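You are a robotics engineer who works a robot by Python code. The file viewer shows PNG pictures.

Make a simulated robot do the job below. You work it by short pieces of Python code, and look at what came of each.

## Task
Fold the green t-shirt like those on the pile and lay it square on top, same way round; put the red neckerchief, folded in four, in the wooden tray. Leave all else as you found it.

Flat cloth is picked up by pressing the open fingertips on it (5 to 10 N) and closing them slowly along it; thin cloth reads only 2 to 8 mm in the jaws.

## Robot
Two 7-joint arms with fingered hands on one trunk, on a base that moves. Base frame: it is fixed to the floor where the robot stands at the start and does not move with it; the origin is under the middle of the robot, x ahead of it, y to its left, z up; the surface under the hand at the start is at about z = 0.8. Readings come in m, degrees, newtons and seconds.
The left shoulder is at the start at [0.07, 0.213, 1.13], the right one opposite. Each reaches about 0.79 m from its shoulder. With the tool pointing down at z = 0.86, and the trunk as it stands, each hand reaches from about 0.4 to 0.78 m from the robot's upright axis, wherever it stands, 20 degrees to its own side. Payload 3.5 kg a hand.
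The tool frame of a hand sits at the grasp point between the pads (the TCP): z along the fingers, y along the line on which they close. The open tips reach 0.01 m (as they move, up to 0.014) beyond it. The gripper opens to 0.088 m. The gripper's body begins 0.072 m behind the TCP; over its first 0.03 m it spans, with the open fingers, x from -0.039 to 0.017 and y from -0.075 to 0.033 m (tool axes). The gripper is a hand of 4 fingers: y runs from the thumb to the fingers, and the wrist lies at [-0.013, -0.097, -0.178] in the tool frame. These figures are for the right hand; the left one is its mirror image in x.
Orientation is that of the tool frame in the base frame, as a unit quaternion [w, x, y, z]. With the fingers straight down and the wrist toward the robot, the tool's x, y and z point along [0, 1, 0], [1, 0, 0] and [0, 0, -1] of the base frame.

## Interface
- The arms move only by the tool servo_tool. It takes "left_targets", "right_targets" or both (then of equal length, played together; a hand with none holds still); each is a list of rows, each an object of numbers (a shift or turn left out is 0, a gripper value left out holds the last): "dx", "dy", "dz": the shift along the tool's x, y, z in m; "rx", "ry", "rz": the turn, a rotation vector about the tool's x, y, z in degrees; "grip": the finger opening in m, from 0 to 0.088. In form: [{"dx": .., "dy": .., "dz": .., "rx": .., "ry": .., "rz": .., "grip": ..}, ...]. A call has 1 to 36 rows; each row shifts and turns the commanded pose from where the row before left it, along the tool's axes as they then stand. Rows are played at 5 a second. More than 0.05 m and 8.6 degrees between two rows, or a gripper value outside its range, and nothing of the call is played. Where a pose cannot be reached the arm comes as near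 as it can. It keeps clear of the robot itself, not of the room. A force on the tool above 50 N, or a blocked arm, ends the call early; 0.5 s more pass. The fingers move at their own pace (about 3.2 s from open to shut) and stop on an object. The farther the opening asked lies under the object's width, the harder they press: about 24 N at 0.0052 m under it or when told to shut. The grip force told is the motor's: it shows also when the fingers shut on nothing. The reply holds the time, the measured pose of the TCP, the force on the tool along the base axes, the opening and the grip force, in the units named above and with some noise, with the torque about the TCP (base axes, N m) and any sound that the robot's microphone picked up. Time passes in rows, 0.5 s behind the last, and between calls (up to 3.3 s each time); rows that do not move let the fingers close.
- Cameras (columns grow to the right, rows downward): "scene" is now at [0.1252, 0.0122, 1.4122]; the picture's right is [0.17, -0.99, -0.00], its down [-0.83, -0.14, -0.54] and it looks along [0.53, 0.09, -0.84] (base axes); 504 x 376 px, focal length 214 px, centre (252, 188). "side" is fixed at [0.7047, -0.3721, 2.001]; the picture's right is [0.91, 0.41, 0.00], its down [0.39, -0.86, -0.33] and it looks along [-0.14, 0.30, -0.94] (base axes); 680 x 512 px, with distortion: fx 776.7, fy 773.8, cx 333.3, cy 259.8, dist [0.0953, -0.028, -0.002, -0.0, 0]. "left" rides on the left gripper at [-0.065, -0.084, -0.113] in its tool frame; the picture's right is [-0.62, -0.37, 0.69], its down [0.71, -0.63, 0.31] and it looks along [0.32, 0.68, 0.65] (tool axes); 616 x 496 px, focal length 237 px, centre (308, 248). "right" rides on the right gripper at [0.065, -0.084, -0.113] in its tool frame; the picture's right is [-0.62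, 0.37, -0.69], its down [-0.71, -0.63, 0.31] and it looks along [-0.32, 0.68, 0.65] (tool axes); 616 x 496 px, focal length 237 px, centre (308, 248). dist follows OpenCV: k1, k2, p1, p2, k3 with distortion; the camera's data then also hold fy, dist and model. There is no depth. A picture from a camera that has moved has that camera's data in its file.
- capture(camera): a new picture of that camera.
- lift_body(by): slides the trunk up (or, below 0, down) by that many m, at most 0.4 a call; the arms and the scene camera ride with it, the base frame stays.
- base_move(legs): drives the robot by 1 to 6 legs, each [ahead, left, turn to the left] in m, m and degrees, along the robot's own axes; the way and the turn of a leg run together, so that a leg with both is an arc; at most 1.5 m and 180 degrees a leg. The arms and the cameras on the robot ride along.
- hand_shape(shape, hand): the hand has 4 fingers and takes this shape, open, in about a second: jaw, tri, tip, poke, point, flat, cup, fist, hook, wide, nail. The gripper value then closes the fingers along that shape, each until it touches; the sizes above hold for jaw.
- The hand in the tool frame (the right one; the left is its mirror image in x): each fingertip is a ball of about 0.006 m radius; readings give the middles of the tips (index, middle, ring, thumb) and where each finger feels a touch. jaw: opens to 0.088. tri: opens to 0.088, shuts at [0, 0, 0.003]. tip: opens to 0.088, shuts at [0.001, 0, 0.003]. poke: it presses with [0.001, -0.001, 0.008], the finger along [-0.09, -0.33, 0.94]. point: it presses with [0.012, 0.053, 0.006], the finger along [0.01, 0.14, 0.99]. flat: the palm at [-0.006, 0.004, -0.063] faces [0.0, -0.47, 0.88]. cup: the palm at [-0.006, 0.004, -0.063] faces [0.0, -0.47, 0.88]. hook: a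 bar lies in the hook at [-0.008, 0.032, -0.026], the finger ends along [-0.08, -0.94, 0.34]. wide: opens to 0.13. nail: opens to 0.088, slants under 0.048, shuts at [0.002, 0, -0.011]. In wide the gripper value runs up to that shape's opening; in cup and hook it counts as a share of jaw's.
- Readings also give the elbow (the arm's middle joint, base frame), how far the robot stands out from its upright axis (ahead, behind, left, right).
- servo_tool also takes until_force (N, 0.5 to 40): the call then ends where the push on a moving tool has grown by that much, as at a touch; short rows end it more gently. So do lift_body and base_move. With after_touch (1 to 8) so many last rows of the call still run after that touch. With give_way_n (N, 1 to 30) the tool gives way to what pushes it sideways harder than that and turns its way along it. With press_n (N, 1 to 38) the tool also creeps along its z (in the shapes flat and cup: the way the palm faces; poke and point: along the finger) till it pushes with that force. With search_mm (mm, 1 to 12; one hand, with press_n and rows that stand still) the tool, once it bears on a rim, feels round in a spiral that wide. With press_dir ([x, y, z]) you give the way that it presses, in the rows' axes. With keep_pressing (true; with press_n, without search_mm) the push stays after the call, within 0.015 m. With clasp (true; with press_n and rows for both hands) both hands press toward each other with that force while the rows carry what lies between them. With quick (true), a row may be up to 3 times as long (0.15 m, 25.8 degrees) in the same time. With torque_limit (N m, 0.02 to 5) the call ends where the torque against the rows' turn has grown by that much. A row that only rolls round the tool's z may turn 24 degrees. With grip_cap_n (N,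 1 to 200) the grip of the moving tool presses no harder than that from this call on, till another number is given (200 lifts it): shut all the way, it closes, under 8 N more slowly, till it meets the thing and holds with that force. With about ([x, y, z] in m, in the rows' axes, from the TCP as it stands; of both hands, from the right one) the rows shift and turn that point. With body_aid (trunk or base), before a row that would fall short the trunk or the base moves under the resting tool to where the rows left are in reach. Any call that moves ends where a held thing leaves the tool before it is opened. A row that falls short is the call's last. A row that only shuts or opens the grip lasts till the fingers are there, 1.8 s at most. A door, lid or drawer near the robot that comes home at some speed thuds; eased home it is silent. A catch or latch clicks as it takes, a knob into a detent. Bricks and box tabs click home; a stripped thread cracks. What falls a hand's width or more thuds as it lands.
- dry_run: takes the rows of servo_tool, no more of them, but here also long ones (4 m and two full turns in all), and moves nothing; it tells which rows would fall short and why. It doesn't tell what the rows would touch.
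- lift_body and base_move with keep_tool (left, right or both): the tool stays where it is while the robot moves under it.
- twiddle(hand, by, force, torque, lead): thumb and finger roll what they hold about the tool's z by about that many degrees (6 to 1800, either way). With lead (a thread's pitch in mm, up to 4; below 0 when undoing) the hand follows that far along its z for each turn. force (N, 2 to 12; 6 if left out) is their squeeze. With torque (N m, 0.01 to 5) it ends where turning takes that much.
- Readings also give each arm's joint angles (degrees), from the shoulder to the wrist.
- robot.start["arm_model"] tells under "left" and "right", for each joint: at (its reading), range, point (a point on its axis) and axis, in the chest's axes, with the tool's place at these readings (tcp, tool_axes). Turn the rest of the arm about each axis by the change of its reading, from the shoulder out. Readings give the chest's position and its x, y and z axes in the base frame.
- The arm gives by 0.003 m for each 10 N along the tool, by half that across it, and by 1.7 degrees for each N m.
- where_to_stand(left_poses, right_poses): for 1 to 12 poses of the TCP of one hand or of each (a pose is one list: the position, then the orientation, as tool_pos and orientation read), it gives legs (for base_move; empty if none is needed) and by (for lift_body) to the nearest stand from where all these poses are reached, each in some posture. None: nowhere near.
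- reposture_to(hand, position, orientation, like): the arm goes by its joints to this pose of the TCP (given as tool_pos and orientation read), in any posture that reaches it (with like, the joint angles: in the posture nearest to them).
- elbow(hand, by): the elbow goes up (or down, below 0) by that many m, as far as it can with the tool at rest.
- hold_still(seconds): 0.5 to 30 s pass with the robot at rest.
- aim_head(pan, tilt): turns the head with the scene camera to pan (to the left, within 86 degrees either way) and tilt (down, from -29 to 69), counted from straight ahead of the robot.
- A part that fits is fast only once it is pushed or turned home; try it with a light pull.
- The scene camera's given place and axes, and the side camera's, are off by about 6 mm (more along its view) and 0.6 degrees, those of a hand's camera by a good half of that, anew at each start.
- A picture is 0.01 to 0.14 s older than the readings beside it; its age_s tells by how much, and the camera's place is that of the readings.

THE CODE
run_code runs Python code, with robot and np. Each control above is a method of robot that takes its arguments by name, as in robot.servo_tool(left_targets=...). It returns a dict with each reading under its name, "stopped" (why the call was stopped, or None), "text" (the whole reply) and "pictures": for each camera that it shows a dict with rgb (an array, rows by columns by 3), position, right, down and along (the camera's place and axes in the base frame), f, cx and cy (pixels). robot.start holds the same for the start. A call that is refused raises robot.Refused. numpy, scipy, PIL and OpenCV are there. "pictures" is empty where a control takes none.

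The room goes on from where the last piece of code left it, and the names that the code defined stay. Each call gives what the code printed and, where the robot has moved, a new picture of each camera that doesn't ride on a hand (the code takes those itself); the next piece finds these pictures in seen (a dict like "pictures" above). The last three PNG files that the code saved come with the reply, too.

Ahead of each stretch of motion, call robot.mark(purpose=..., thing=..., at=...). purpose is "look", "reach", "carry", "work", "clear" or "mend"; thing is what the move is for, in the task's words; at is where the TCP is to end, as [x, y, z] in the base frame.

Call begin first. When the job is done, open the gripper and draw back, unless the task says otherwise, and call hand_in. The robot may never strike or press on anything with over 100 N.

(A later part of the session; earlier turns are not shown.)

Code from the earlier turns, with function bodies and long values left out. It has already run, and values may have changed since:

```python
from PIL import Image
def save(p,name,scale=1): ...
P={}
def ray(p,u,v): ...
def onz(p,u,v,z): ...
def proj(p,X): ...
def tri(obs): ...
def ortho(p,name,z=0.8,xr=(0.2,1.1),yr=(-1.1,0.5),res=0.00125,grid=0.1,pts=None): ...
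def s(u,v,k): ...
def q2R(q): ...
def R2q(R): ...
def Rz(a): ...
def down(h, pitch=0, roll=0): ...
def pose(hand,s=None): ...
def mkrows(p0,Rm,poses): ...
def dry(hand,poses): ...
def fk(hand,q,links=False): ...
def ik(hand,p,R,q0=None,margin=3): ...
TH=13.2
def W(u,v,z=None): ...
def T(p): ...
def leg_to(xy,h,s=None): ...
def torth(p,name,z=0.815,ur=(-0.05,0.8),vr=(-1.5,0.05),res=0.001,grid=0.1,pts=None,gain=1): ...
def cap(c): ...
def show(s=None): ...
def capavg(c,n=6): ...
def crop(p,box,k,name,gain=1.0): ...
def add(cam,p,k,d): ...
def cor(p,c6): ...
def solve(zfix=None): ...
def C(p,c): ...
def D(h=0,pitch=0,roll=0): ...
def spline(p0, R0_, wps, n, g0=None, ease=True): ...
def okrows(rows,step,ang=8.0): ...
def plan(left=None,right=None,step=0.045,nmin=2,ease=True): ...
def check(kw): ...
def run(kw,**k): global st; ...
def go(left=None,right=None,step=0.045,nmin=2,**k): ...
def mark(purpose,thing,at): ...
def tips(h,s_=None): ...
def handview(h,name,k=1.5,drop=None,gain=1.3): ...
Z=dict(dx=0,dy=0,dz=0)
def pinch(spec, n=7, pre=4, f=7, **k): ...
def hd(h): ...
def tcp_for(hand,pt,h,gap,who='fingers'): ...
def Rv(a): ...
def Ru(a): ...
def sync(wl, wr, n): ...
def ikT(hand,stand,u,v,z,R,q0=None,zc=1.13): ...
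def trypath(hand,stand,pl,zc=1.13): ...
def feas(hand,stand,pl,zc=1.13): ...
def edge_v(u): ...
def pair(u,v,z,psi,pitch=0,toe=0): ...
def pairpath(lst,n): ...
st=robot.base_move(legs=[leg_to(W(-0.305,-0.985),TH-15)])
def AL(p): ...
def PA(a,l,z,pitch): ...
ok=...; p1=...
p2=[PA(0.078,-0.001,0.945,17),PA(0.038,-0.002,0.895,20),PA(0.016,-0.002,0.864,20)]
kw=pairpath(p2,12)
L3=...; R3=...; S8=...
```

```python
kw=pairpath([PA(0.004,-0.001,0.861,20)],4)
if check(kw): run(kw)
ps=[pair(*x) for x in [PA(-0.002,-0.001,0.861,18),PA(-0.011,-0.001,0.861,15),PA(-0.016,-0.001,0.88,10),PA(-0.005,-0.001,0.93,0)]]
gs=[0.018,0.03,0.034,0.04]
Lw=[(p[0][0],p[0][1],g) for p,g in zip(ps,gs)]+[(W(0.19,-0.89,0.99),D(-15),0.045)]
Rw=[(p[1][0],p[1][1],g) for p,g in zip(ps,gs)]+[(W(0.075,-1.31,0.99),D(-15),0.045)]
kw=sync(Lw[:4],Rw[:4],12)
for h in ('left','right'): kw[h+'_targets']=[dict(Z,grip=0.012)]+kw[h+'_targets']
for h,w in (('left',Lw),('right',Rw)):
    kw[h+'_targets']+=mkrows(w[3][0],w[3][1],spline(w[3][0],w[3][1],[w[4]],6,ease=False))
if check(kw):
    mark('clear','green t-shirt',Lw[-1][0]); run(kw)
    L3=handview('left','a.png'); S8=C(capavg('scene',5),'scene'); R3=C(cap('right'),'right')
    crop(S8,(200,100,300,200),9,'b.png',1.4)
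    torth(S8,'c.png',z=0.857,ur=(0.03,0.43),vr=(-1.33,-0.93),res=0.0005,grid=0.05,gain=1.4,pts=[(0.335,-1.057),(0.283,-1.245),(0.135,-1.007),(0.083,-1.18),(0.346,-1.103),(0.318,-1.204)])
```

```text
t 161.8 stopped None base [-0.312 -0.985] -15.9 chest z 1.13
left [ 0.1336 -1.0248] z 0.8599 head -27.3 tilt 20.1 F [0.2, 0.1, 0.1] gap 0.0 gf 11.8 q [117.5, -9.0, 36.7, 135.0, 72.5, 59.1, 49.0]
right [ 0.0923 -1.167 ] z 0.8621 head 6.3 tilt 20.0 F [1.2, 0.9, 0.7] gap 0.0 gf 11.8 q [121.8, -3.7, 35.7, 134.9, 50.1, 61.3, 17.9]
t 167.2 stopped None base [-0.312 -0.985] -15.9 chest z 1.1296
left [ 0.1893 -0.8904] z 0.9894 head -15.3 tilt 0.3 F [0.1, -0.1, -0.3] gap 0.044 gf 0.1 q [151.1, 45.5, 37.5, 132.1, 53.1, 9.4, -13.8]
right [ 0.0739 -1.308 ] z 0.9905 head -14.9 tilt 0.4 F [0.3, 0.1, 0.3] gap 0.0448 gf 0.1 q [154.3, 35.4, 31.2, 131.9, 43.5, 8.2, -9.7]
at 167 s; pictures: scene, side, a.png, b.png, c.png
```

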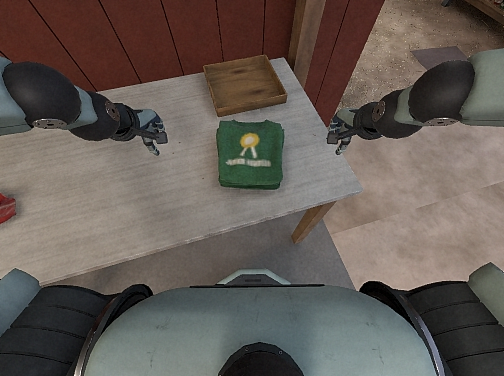

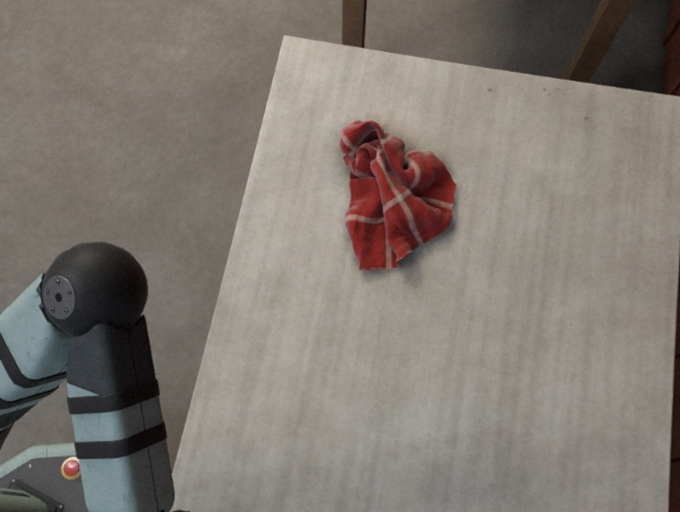

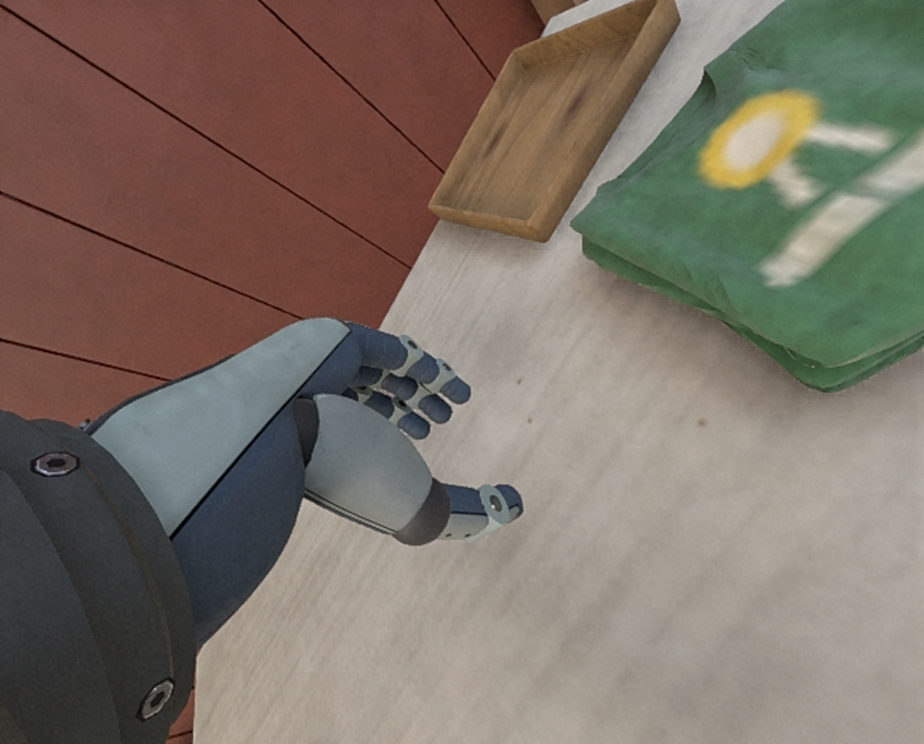

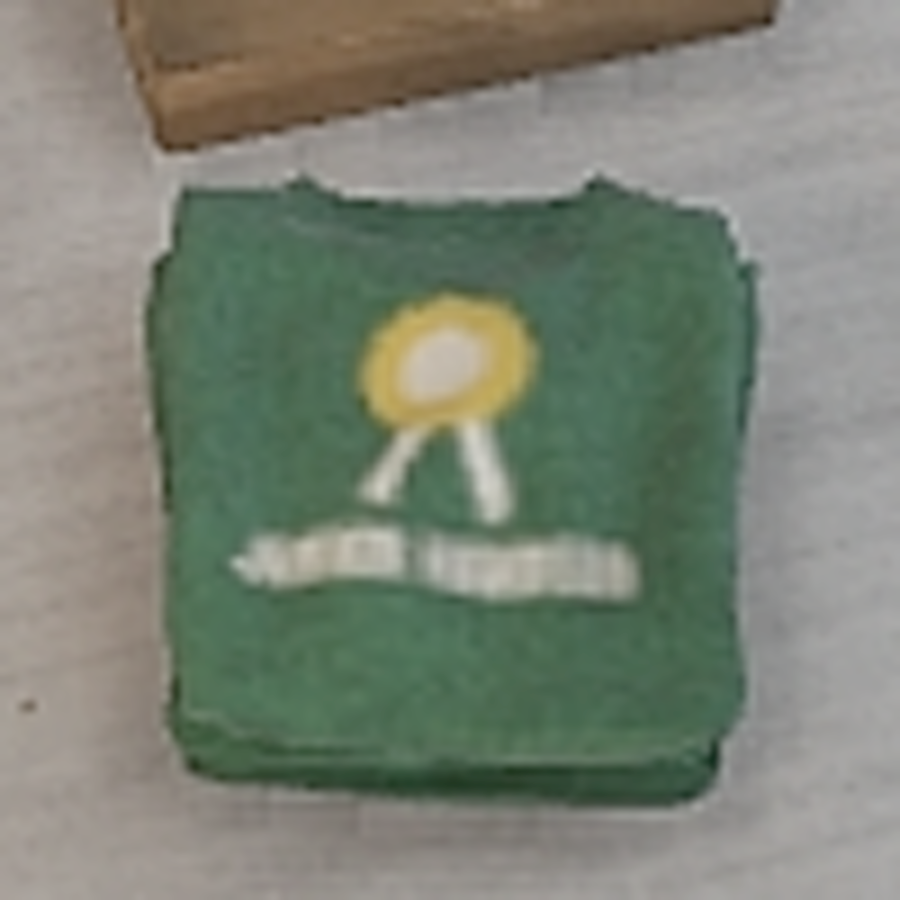

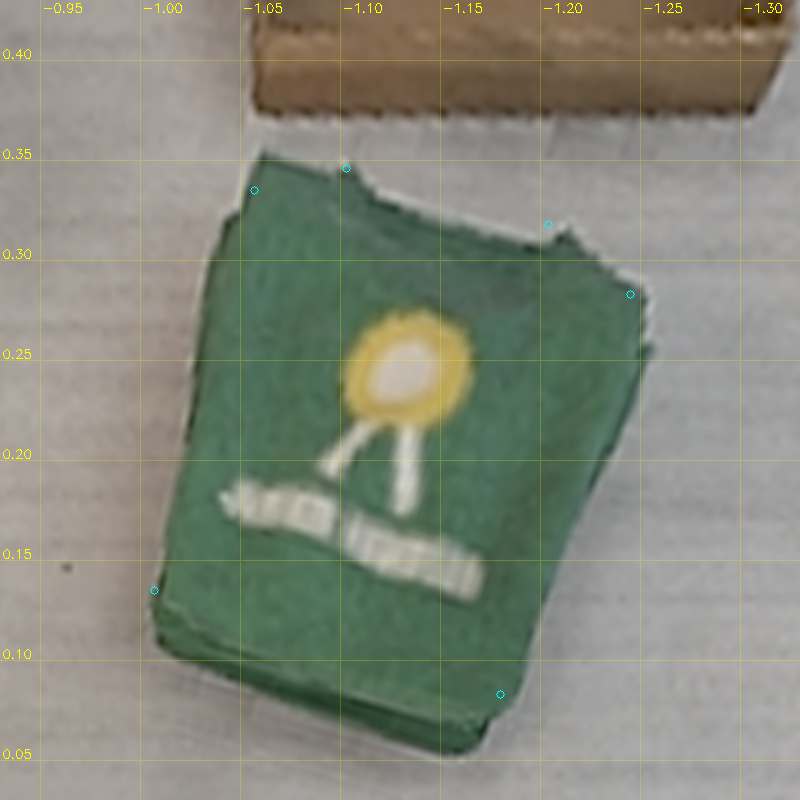

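```python
D9=C(capavg('side',10),'side')
torth(D9,'a.png',z=0.81,ur=(0.08,0.40),vr=(-0.45,-0.11),res=0.00033,grid=0.05,gain=1.4)
crop(P['left'],(320,130,490,350),5,'b.png',1.4)
torth(C(P['left'],'left'),'c.png',z=0.81,ur=(0.08,0.40),vr=(-0.45,-0.11),res=0.00033,grid=0.05,gain=1.4)
```

```text
at 167 s; pictures: a.png, b.png, c.png
```

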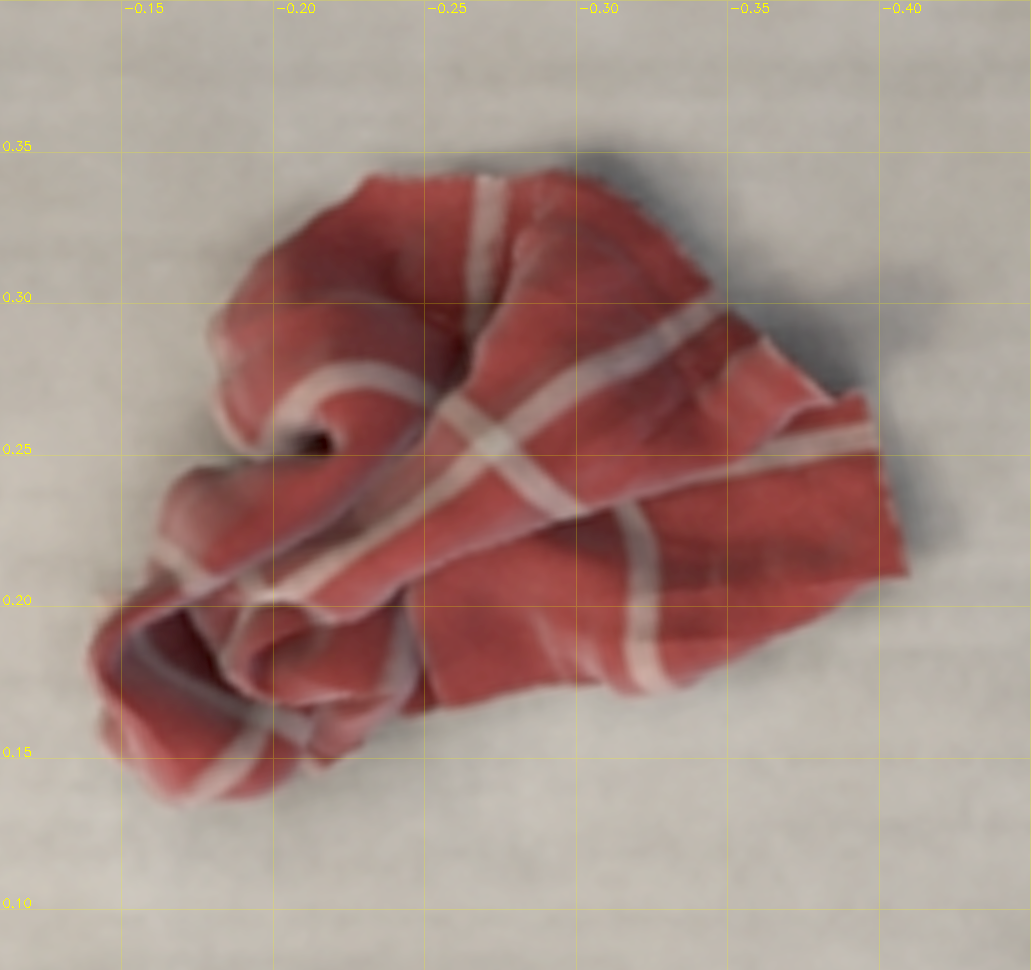

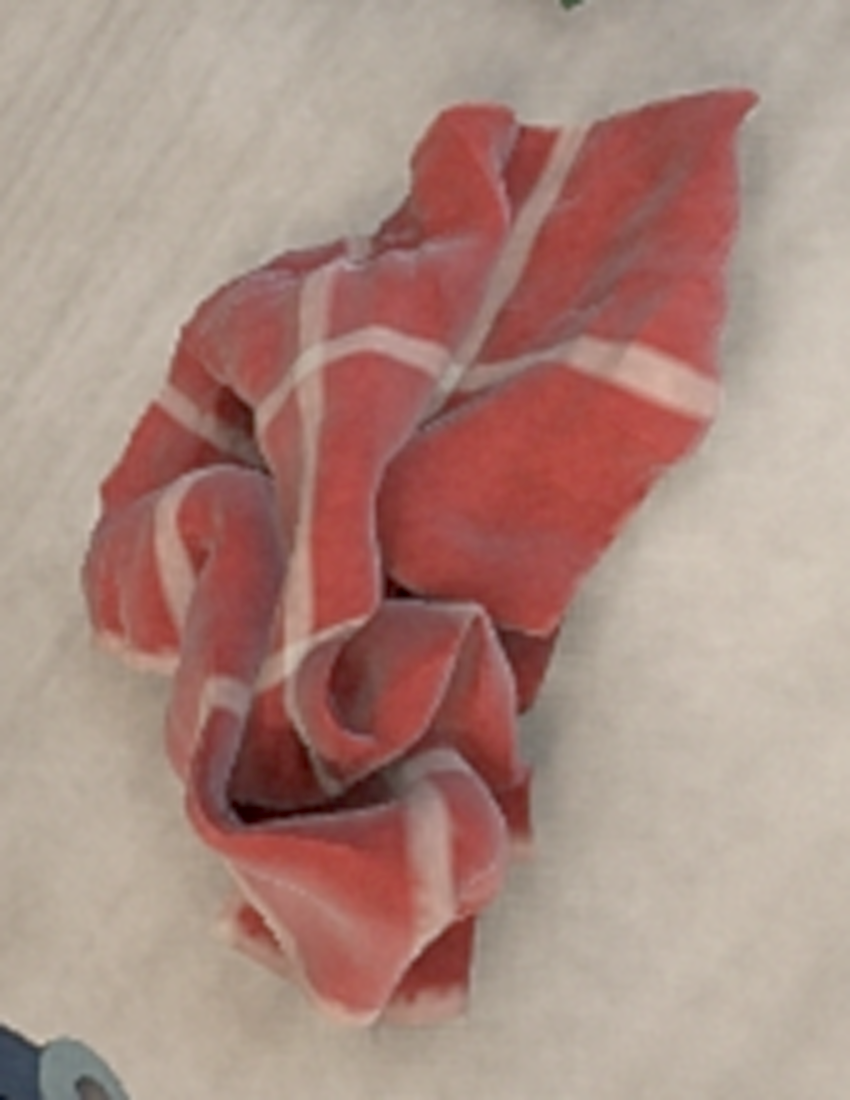

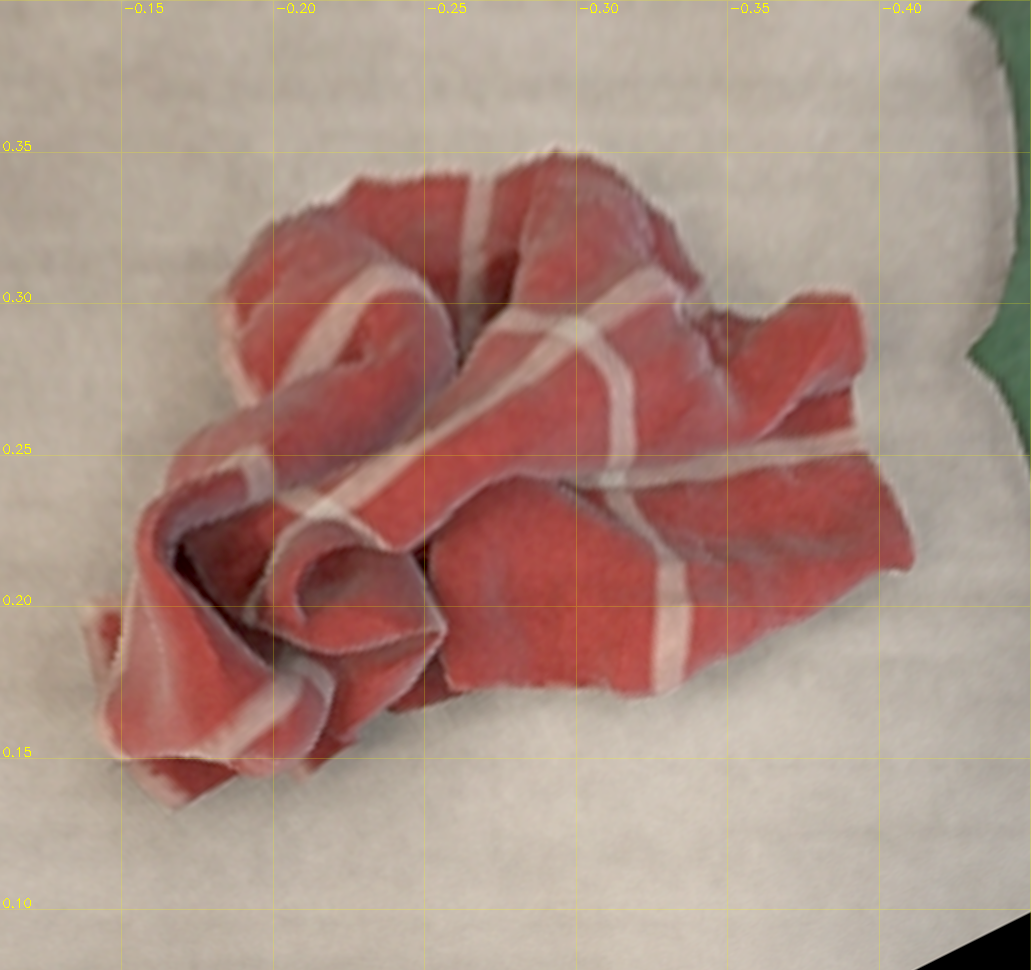

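```python
mark('reach','red neckerchief',W(0.215,-0.39,0.83))
st=robot.base_move(legs=[leg_to(W(-0.26,-0.33),TH)]); show()
S9=C(capavg('scene',6),'scene'); L9=C(capavg('left',4),'left'); R9=C(capavg('right',4),'right')
torth(S9,'a.png',z=0.81,ur=(0.08,0.40),vr=(-0.45,-0.11),res=0.00036,grid=0.05,gain=1.4)
save(L9,'b.png',1.5); save(R9,'c.png',1.5)
```

```text
t 171.5 stopped None base [-0.252 -0.317] -0.9 chest z 1.1298
left [ 0.2062 -0.0936] z 0.9895 head -0.1 tilt 0.3 F [-0.1, 0.1, -0.4] gap 0.044 gf 0.0 q [151.1, 45.6, 37.5, 132.2, 53.1, 9.5, -13.8]
right [ 0.2039 -0.5271] z 0.9907 head 0.3 tilt 0.5 F [0.1, 0.4, 0.0] gap 0.0448 gf 0.1 q [154.4, 35.5, 31.2, 132.0, 43.5, 8.2, -9.8]
at 172 s; pictures: scene, side, a.png, b.png, c.png
```

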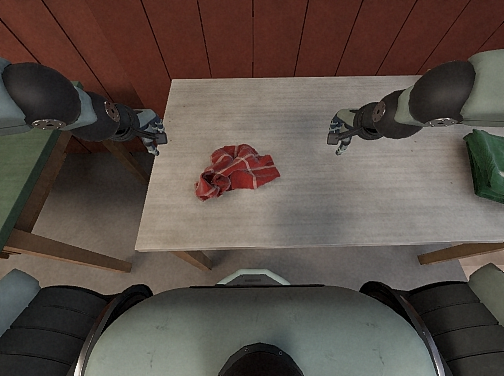

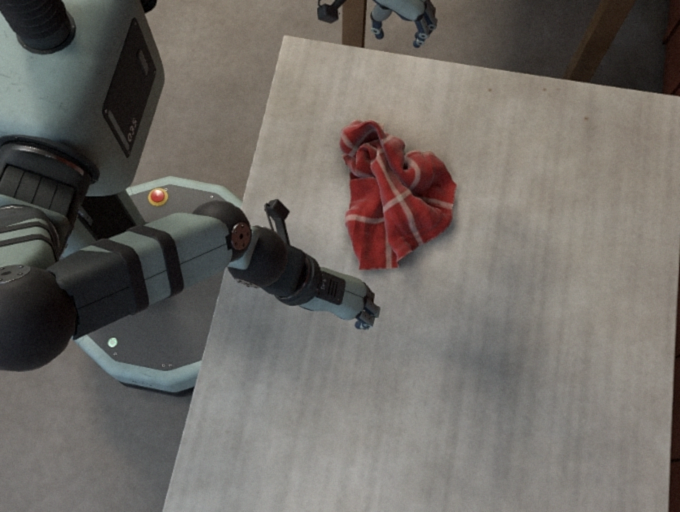

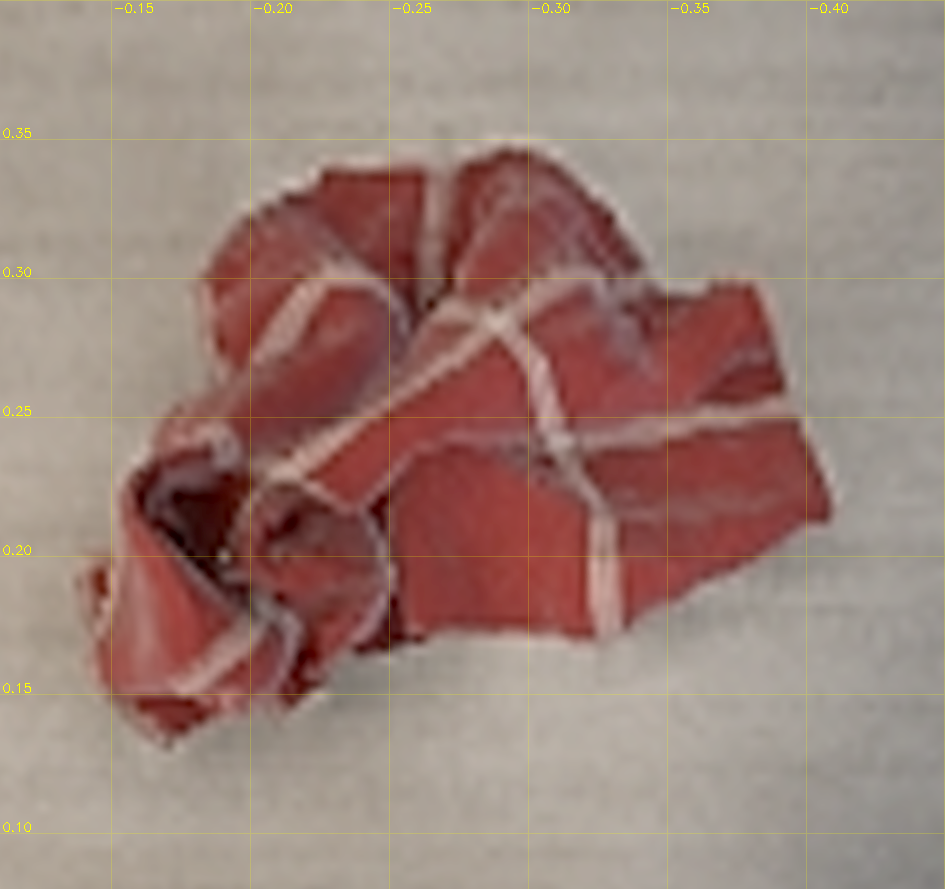

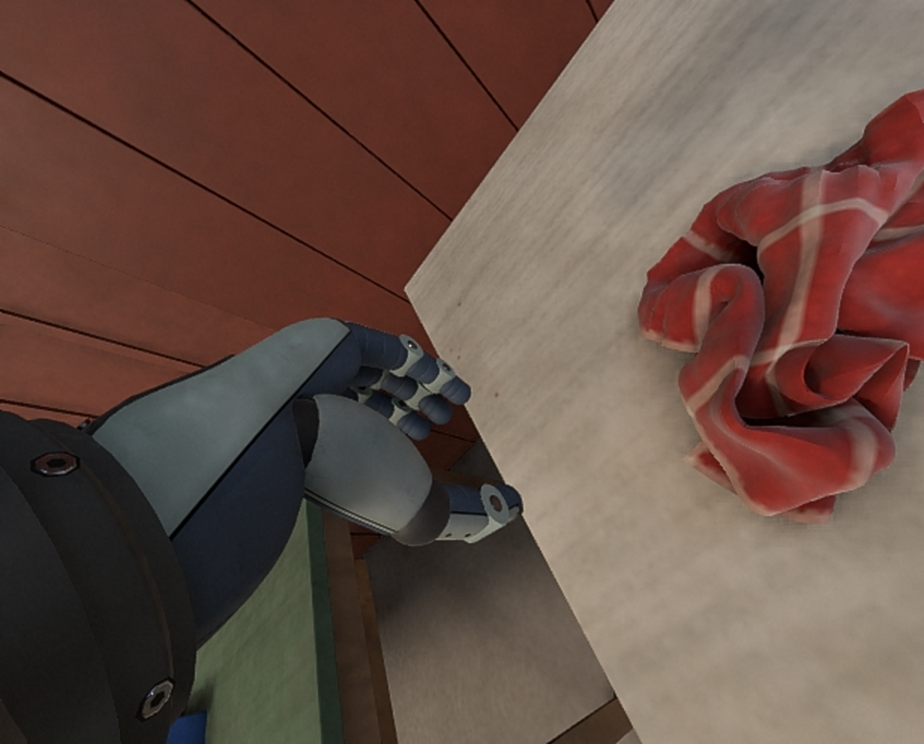

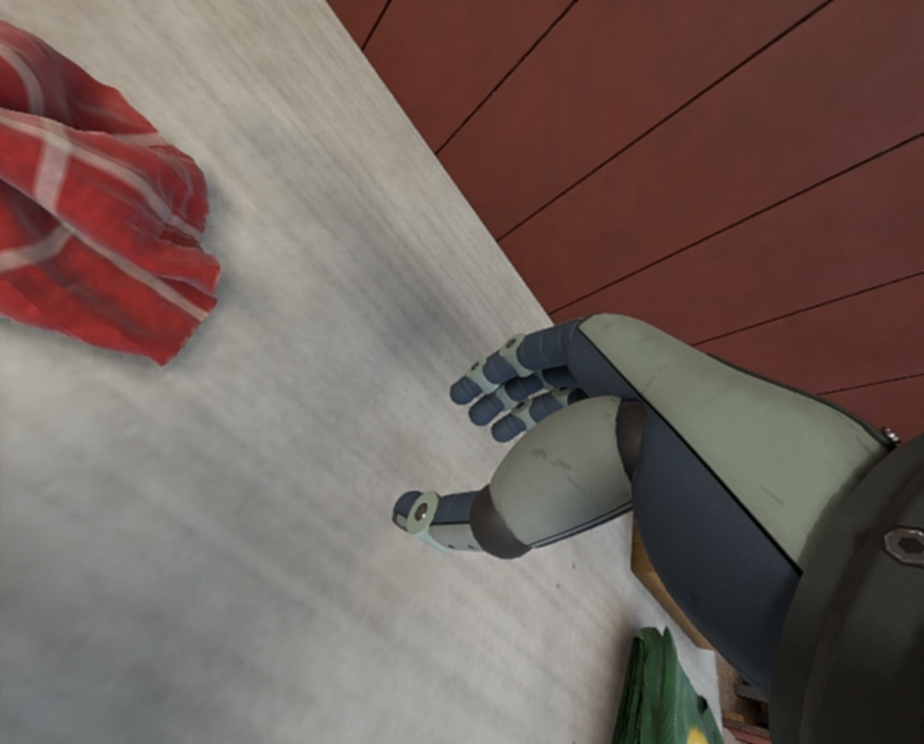

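```python
L9=C(capavg('left',10),'left')
crop(L9,(410,50,616,360),4,'a.png',1.6)
torth(L9,'b.png',z=0.805,ur=(0.10,0.40),vr=(-0.42,-0.11),res=0.0003,grid=0.05,gain=1.6)
```

```text
at 172 s; pictures: a.png, b.png
```

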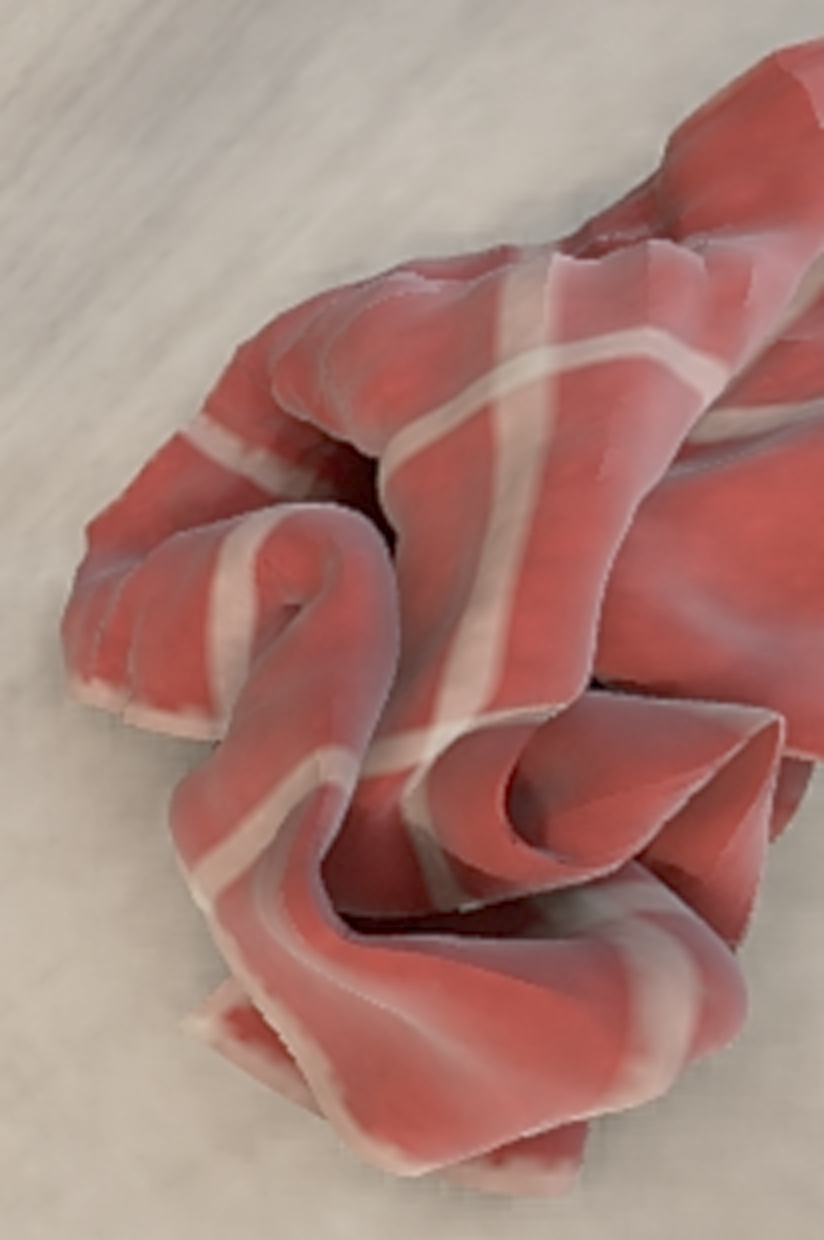

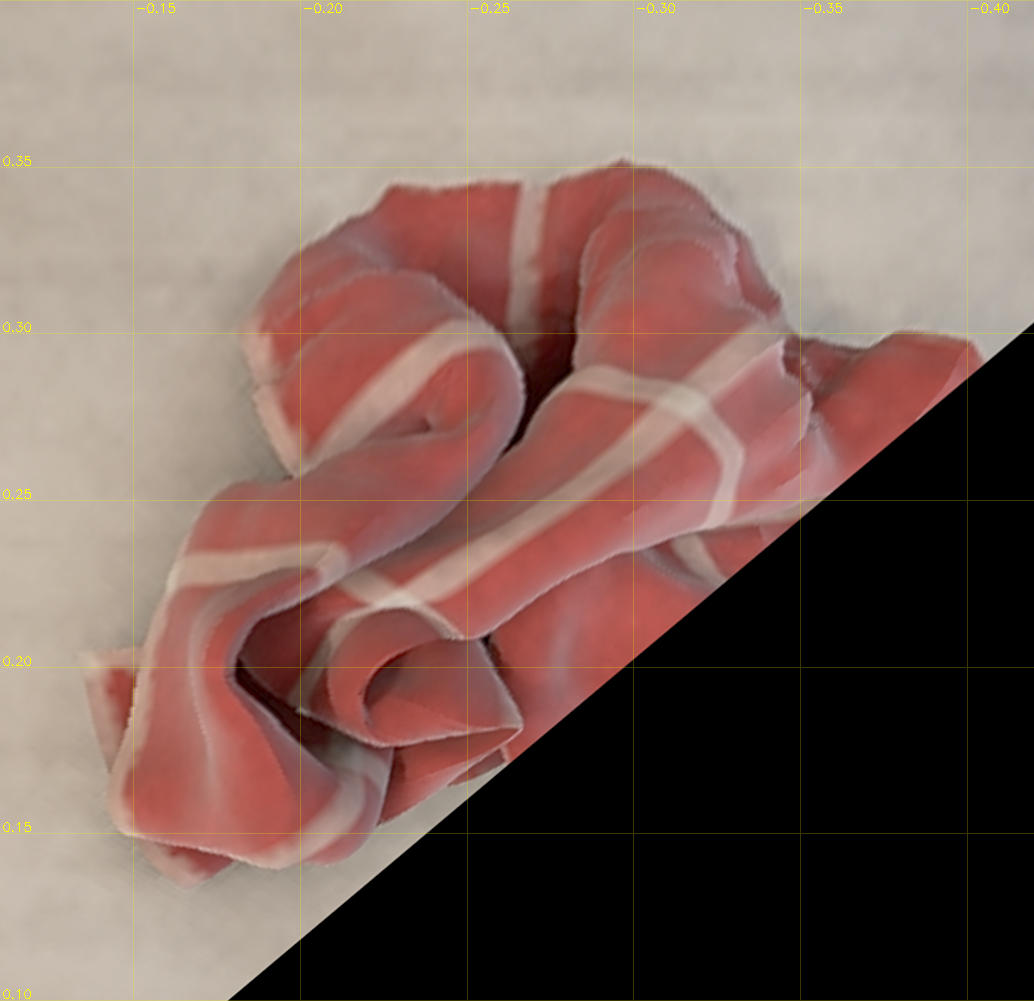

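```python
g=0.03; hl=42; hr=-58
ql=tcp_for('left',[0.320,-0.207],hl,g); qr=tcp_for('right',[0.229,-0.402],hr,g); print(ql,qr)
Lw=[(W(*(ql+[-0.02,0.02]),0.92),D(hl-8),g),(W(*ql,0.852),D(hl),g)]; Rw=[(W(*(qr+[0,-0.02]),0.92),D(hr+12),g),(W(*qr,0.845),D(hr),g)]
kw=plan(Lw,Rw)
if check(kw):
    mark('reach','red neckerchief',W(*qr,0.81)); run(kw)
    L3=handview('left','a.png',drop=0.803);R3=handview('right','b.png',drop=0.803)
    a=torth(L3,None,z=0.803,ur=(0.22,0.38),vr=(-0.31,-0.14),res=0.0003,grid=0.02,gain=1.5,pts=[T(t) for t in tips('left')])
    b=torth(R3,None,z=0.803,ur=(0.14,0.30),vr=(-0.46,-0.29),res=0.0003,grid=0.02,gain=1.5,pts=[T(t) for t in tips('right')])
    n=min(len(a),len(b));Image.fromarray(np.hstack([a[:n],b[:n]])).save('c.png')
```

```text
[ 0.30640135 -0.22328118] [ 0.22041584 -0.38260123]
left hand would fall short: row 8, 9 (row 8: the arm would meet the other arm; short by 0.013 m and 2.0 degrees; another posture of the arm reaches the last pose; with body_aid the robot looks for a place from which the rows are in reach)
right hand would fall short: row 7, 8, 9 (row 7: the arm would meet the other arm; short by 0.017 m and 5.0 degrees; another posture of the arm reaches the last pose; with body_aid the robot looks for a place from which the rows are in reach)
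left fingertips at the last pose, as now bent (base frame): [[0.65, 0.23, 0.849], [0.638, 0.239, 0.849], [0.628, 0.247, 0.852], [0.613, 0.186, 0.85]]
right fingertips at the last pose, as now bent (base frame): [[0.606, 0.019, 0.842], [0.596, 0.009, 0.841], [0.586, -0.001, 0.845], [0.562, 0.055, 0.842]]
at 172 s; pictures: scene, side
```

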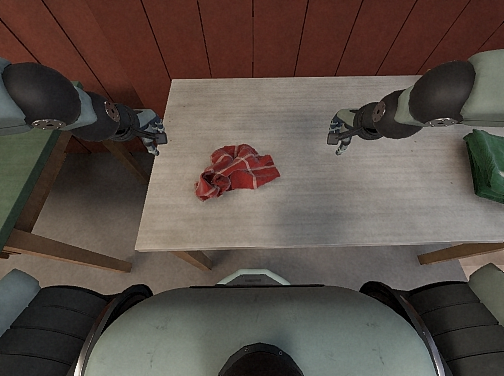

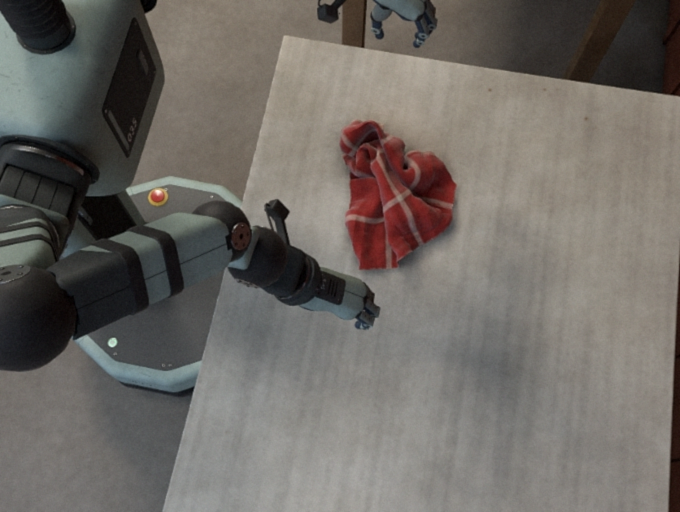

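```python
Lw=[(W(*(ql+[-0.02,0.02]),0.92),D(hl-8),g),(W(*ql,0.852),D(hl),g)]; Rw=[(W(0.21,-0.49,0.92),D(-12),g)]
kw=plan(Lw,Rw)
if check(kw):
    mark('reach','red neckerchief',W(*ql,0.81)); run(kw)
    L3=handview('left','a.png',drop=0.803)
    torth(L3,'b.png',z=0.803,ur=(0.22,0.38),vr=(-0.31,-0.14),res=0.0002,grid=0.02,gain=1.5,pts=[T(t) for t in tips('left')])
```

```text
t 174.2 stopped None base [-0.252 -0.317] -0.9 chest z 1.1298
left [ 0.3069 -0.2242] z 0.8528 head 42.1 tilt 0.2 F [0.2, 0.1, -0.2] gap 0.0303 gf 0.0 q [113.9, -6.3, 41.0, 85.3, 65.4, 0.3, 40.1]
right [ 0.2107 -0.4919] z 0.9202 head -11.7 tilt 0.2 F [0.4, 0.0, 0.1] gap 0.03 gf 0.1 q [139.2, 18.5, 34.4, 129.8, 46.9, 18.4, 17.1]
at 174 s; pictures: scene, side, a.png, b.png
```

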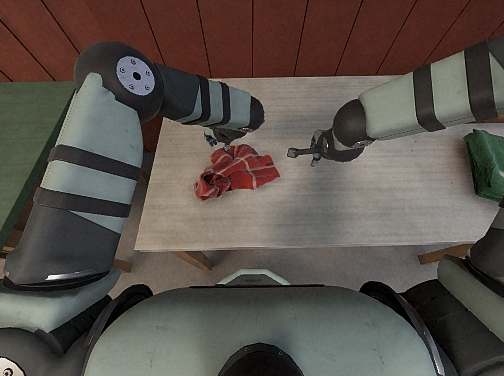

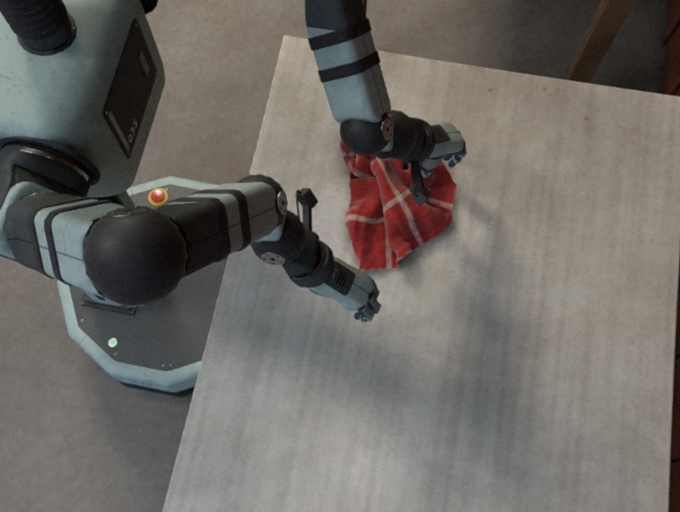

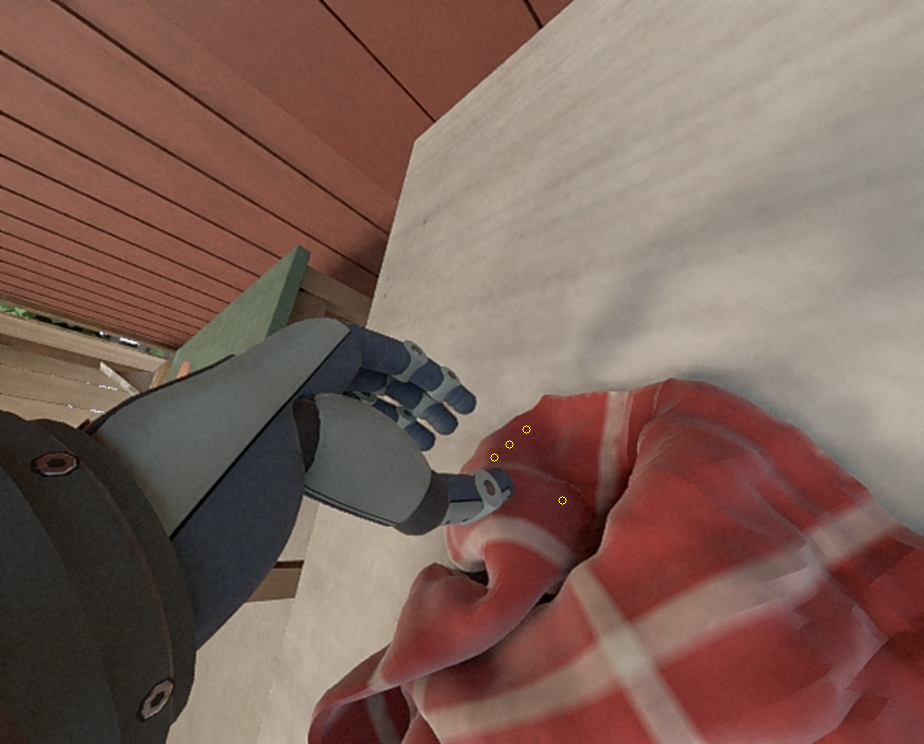

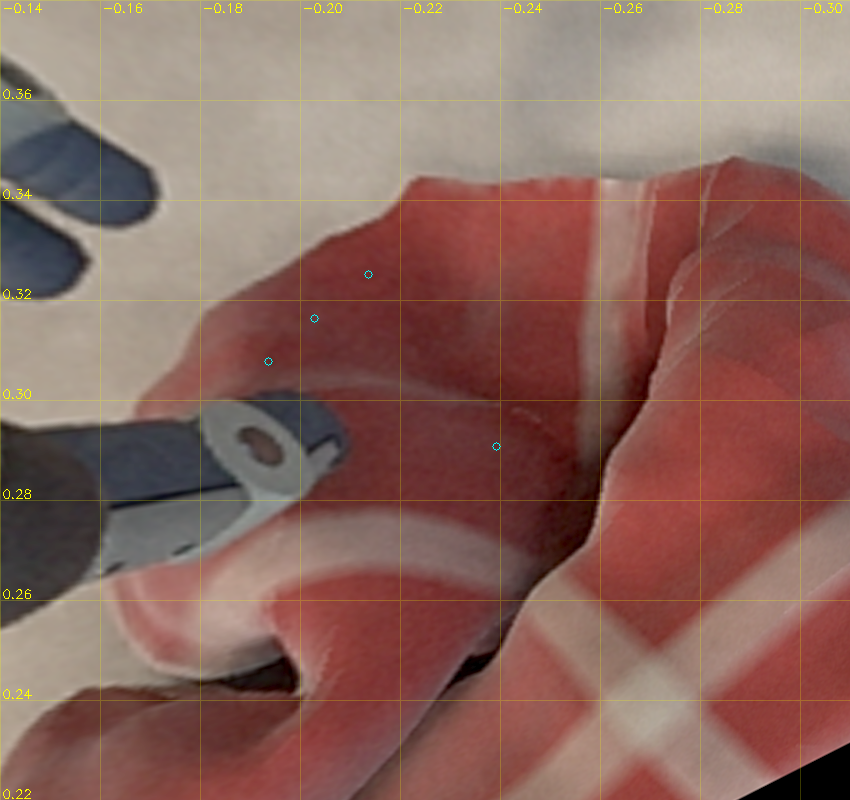

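```python
ql2=np.array([0.3125,-0.2185])
go(left=[(W(*ql2,0.835),D(hl),0.024),(W(*ql2,0.815),D(hl),0.024)],step=0.012)
pinch({'left':(0.024,0.8)},n=6,pre=4,f=4.0,grip_cap_n=10)
print(st['left_fingertips'])
L3=handview('left','a.png')
```

```text
t 175.5 stopped None base [-0.252 -0.317] -0.9 chest z 1.1298
left [ 0.3123 -0.2187] z 0.814 head 42.1 tilt 0.2 F [0.2, 0.0, -0.3] gap 0.0244 gf 0.0 q [108.3, -7.2, 37.9, 81.3, 62.7, 3.0, 39.8]
right [ 0.2108 -0.4919] z 0.9201 head -11.7 tilt 0.2 F [0.3, 0.0, -0.1] gap 0.03 gf 0.1 q [139.2, 18.5, 34.4, 129.8, 46.9, 18.4, 17.1]
t 178.4 stopped None base [-0.252 -0.317] -0.9 chest z 1.1296
left [ 0.3051 -0.2247] z 0.8051 head 42.2 tilt 0.2 F [-0.1, 0.4, 4.2] gap 0.0092 gf 10.4 q [107.1, -8.3, 38.0, 81.5, 63.1, 3.7, 41.5]
right [ 0.2105 -0.4918] z 0.9205 head -11.7 tilt 0.2 F [0.2, -0.2, -0.2] gap 0.03 gf 0.1 q [139.2, 18.5, 34.4, 129.7, 46.9, 18.4, 17.1]
[[-0.0047, 0.0044, 0.0008], [0.0089, 0.007, 0.001], [0.023, 0.0048, 0.0003], [0.0, -0.0017, -0.0006]]
at 178 s; pictures: scene, side, a.png
```

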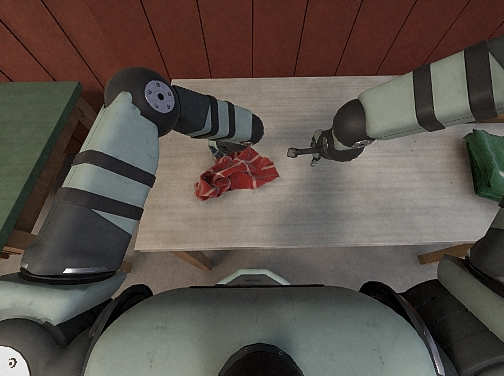

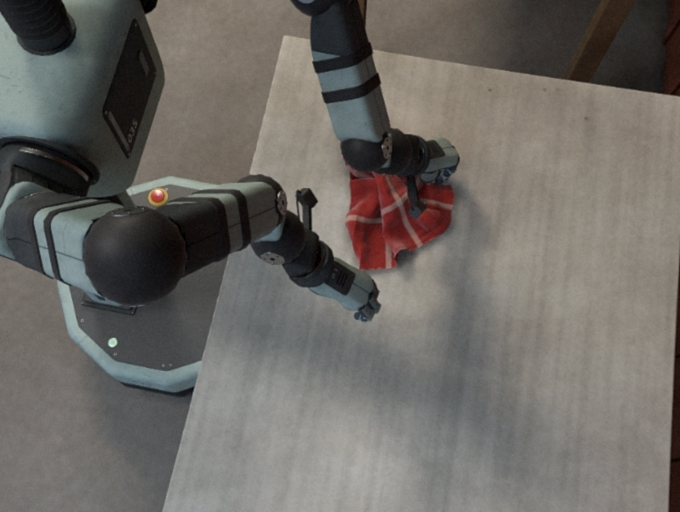

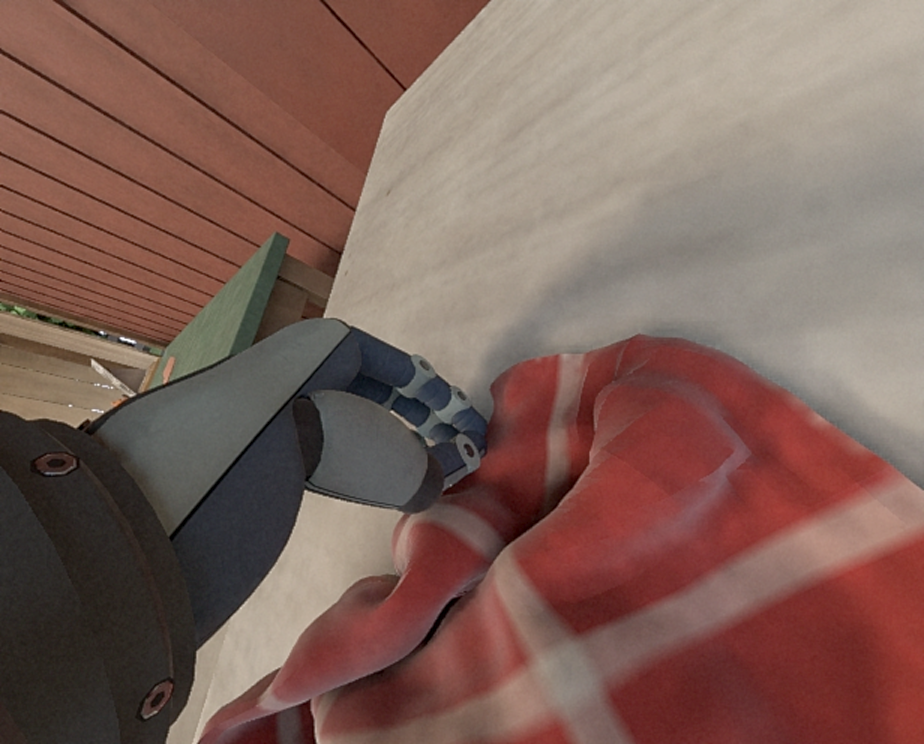

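```python
Lw=[(W(0.312,-0.215,0.845),D(32)),(W(0.335,-0.185,0.875),D(0)),(W(0.34,-0.17,0.885),D(-22))]
Rw=[(W(0.21,-0.47,0.91),D(-18),0.026),(W(0.218,-0.41,0.875),D(-40),0.026),(W(0.222,-0.385,0.845),D(-55),0.026)]
kw=sync(Lw,Rw,13)
if check(kw):
    mark('reach','red neckerchief',W(0.222,-0.385,0.81)); run(kw); print(st['left_fingertips'])
    L3=handview('left','a.png');R3=handview('right','b.png',drop=0.803)
    torth(R3,'c.png',z=0.803,ur=(0.14,0.32),vr=(-0.46,-0.27),res=0.00025,grid=0.02,gain=1.5,pts=[T(t) for t in tips('right')])
```

```text
t 179.3 stopped stopped in row 3 (left hand): the held thing left the tool; the commanded pose is now the measured one base [-0.252 -0.317] -0.9 chest z 1.1296
left [ 0.3115 -0.2147] z 0.8396 head 32.4 tilt 0.3 F [0.5, 0.2, -0.2] gap 0.0019 gf 0.0 q [114.4, -3.1, 37.9, 89.5, 57.6, 6.0, 32.6]
right [ 0.2105 -0.4706] z 0.9104 head -17.7 tilt 0.3 F [0.4, 0.0, -0.3] gap 0.0274 gf 0.1 q [136.4, 10.3, 37.2, 127.7, 51.5, 16.4, 30.4]
[[-0.005, 0.0058, 0.0034], [0.0083, 0.0049, 0.003], [0.0225, 0.0029, -0.0003], [0.0008, -0.0057, 0.0024]]
at 179 s; pictures: scene, side, a.png, b.png, c.png
```

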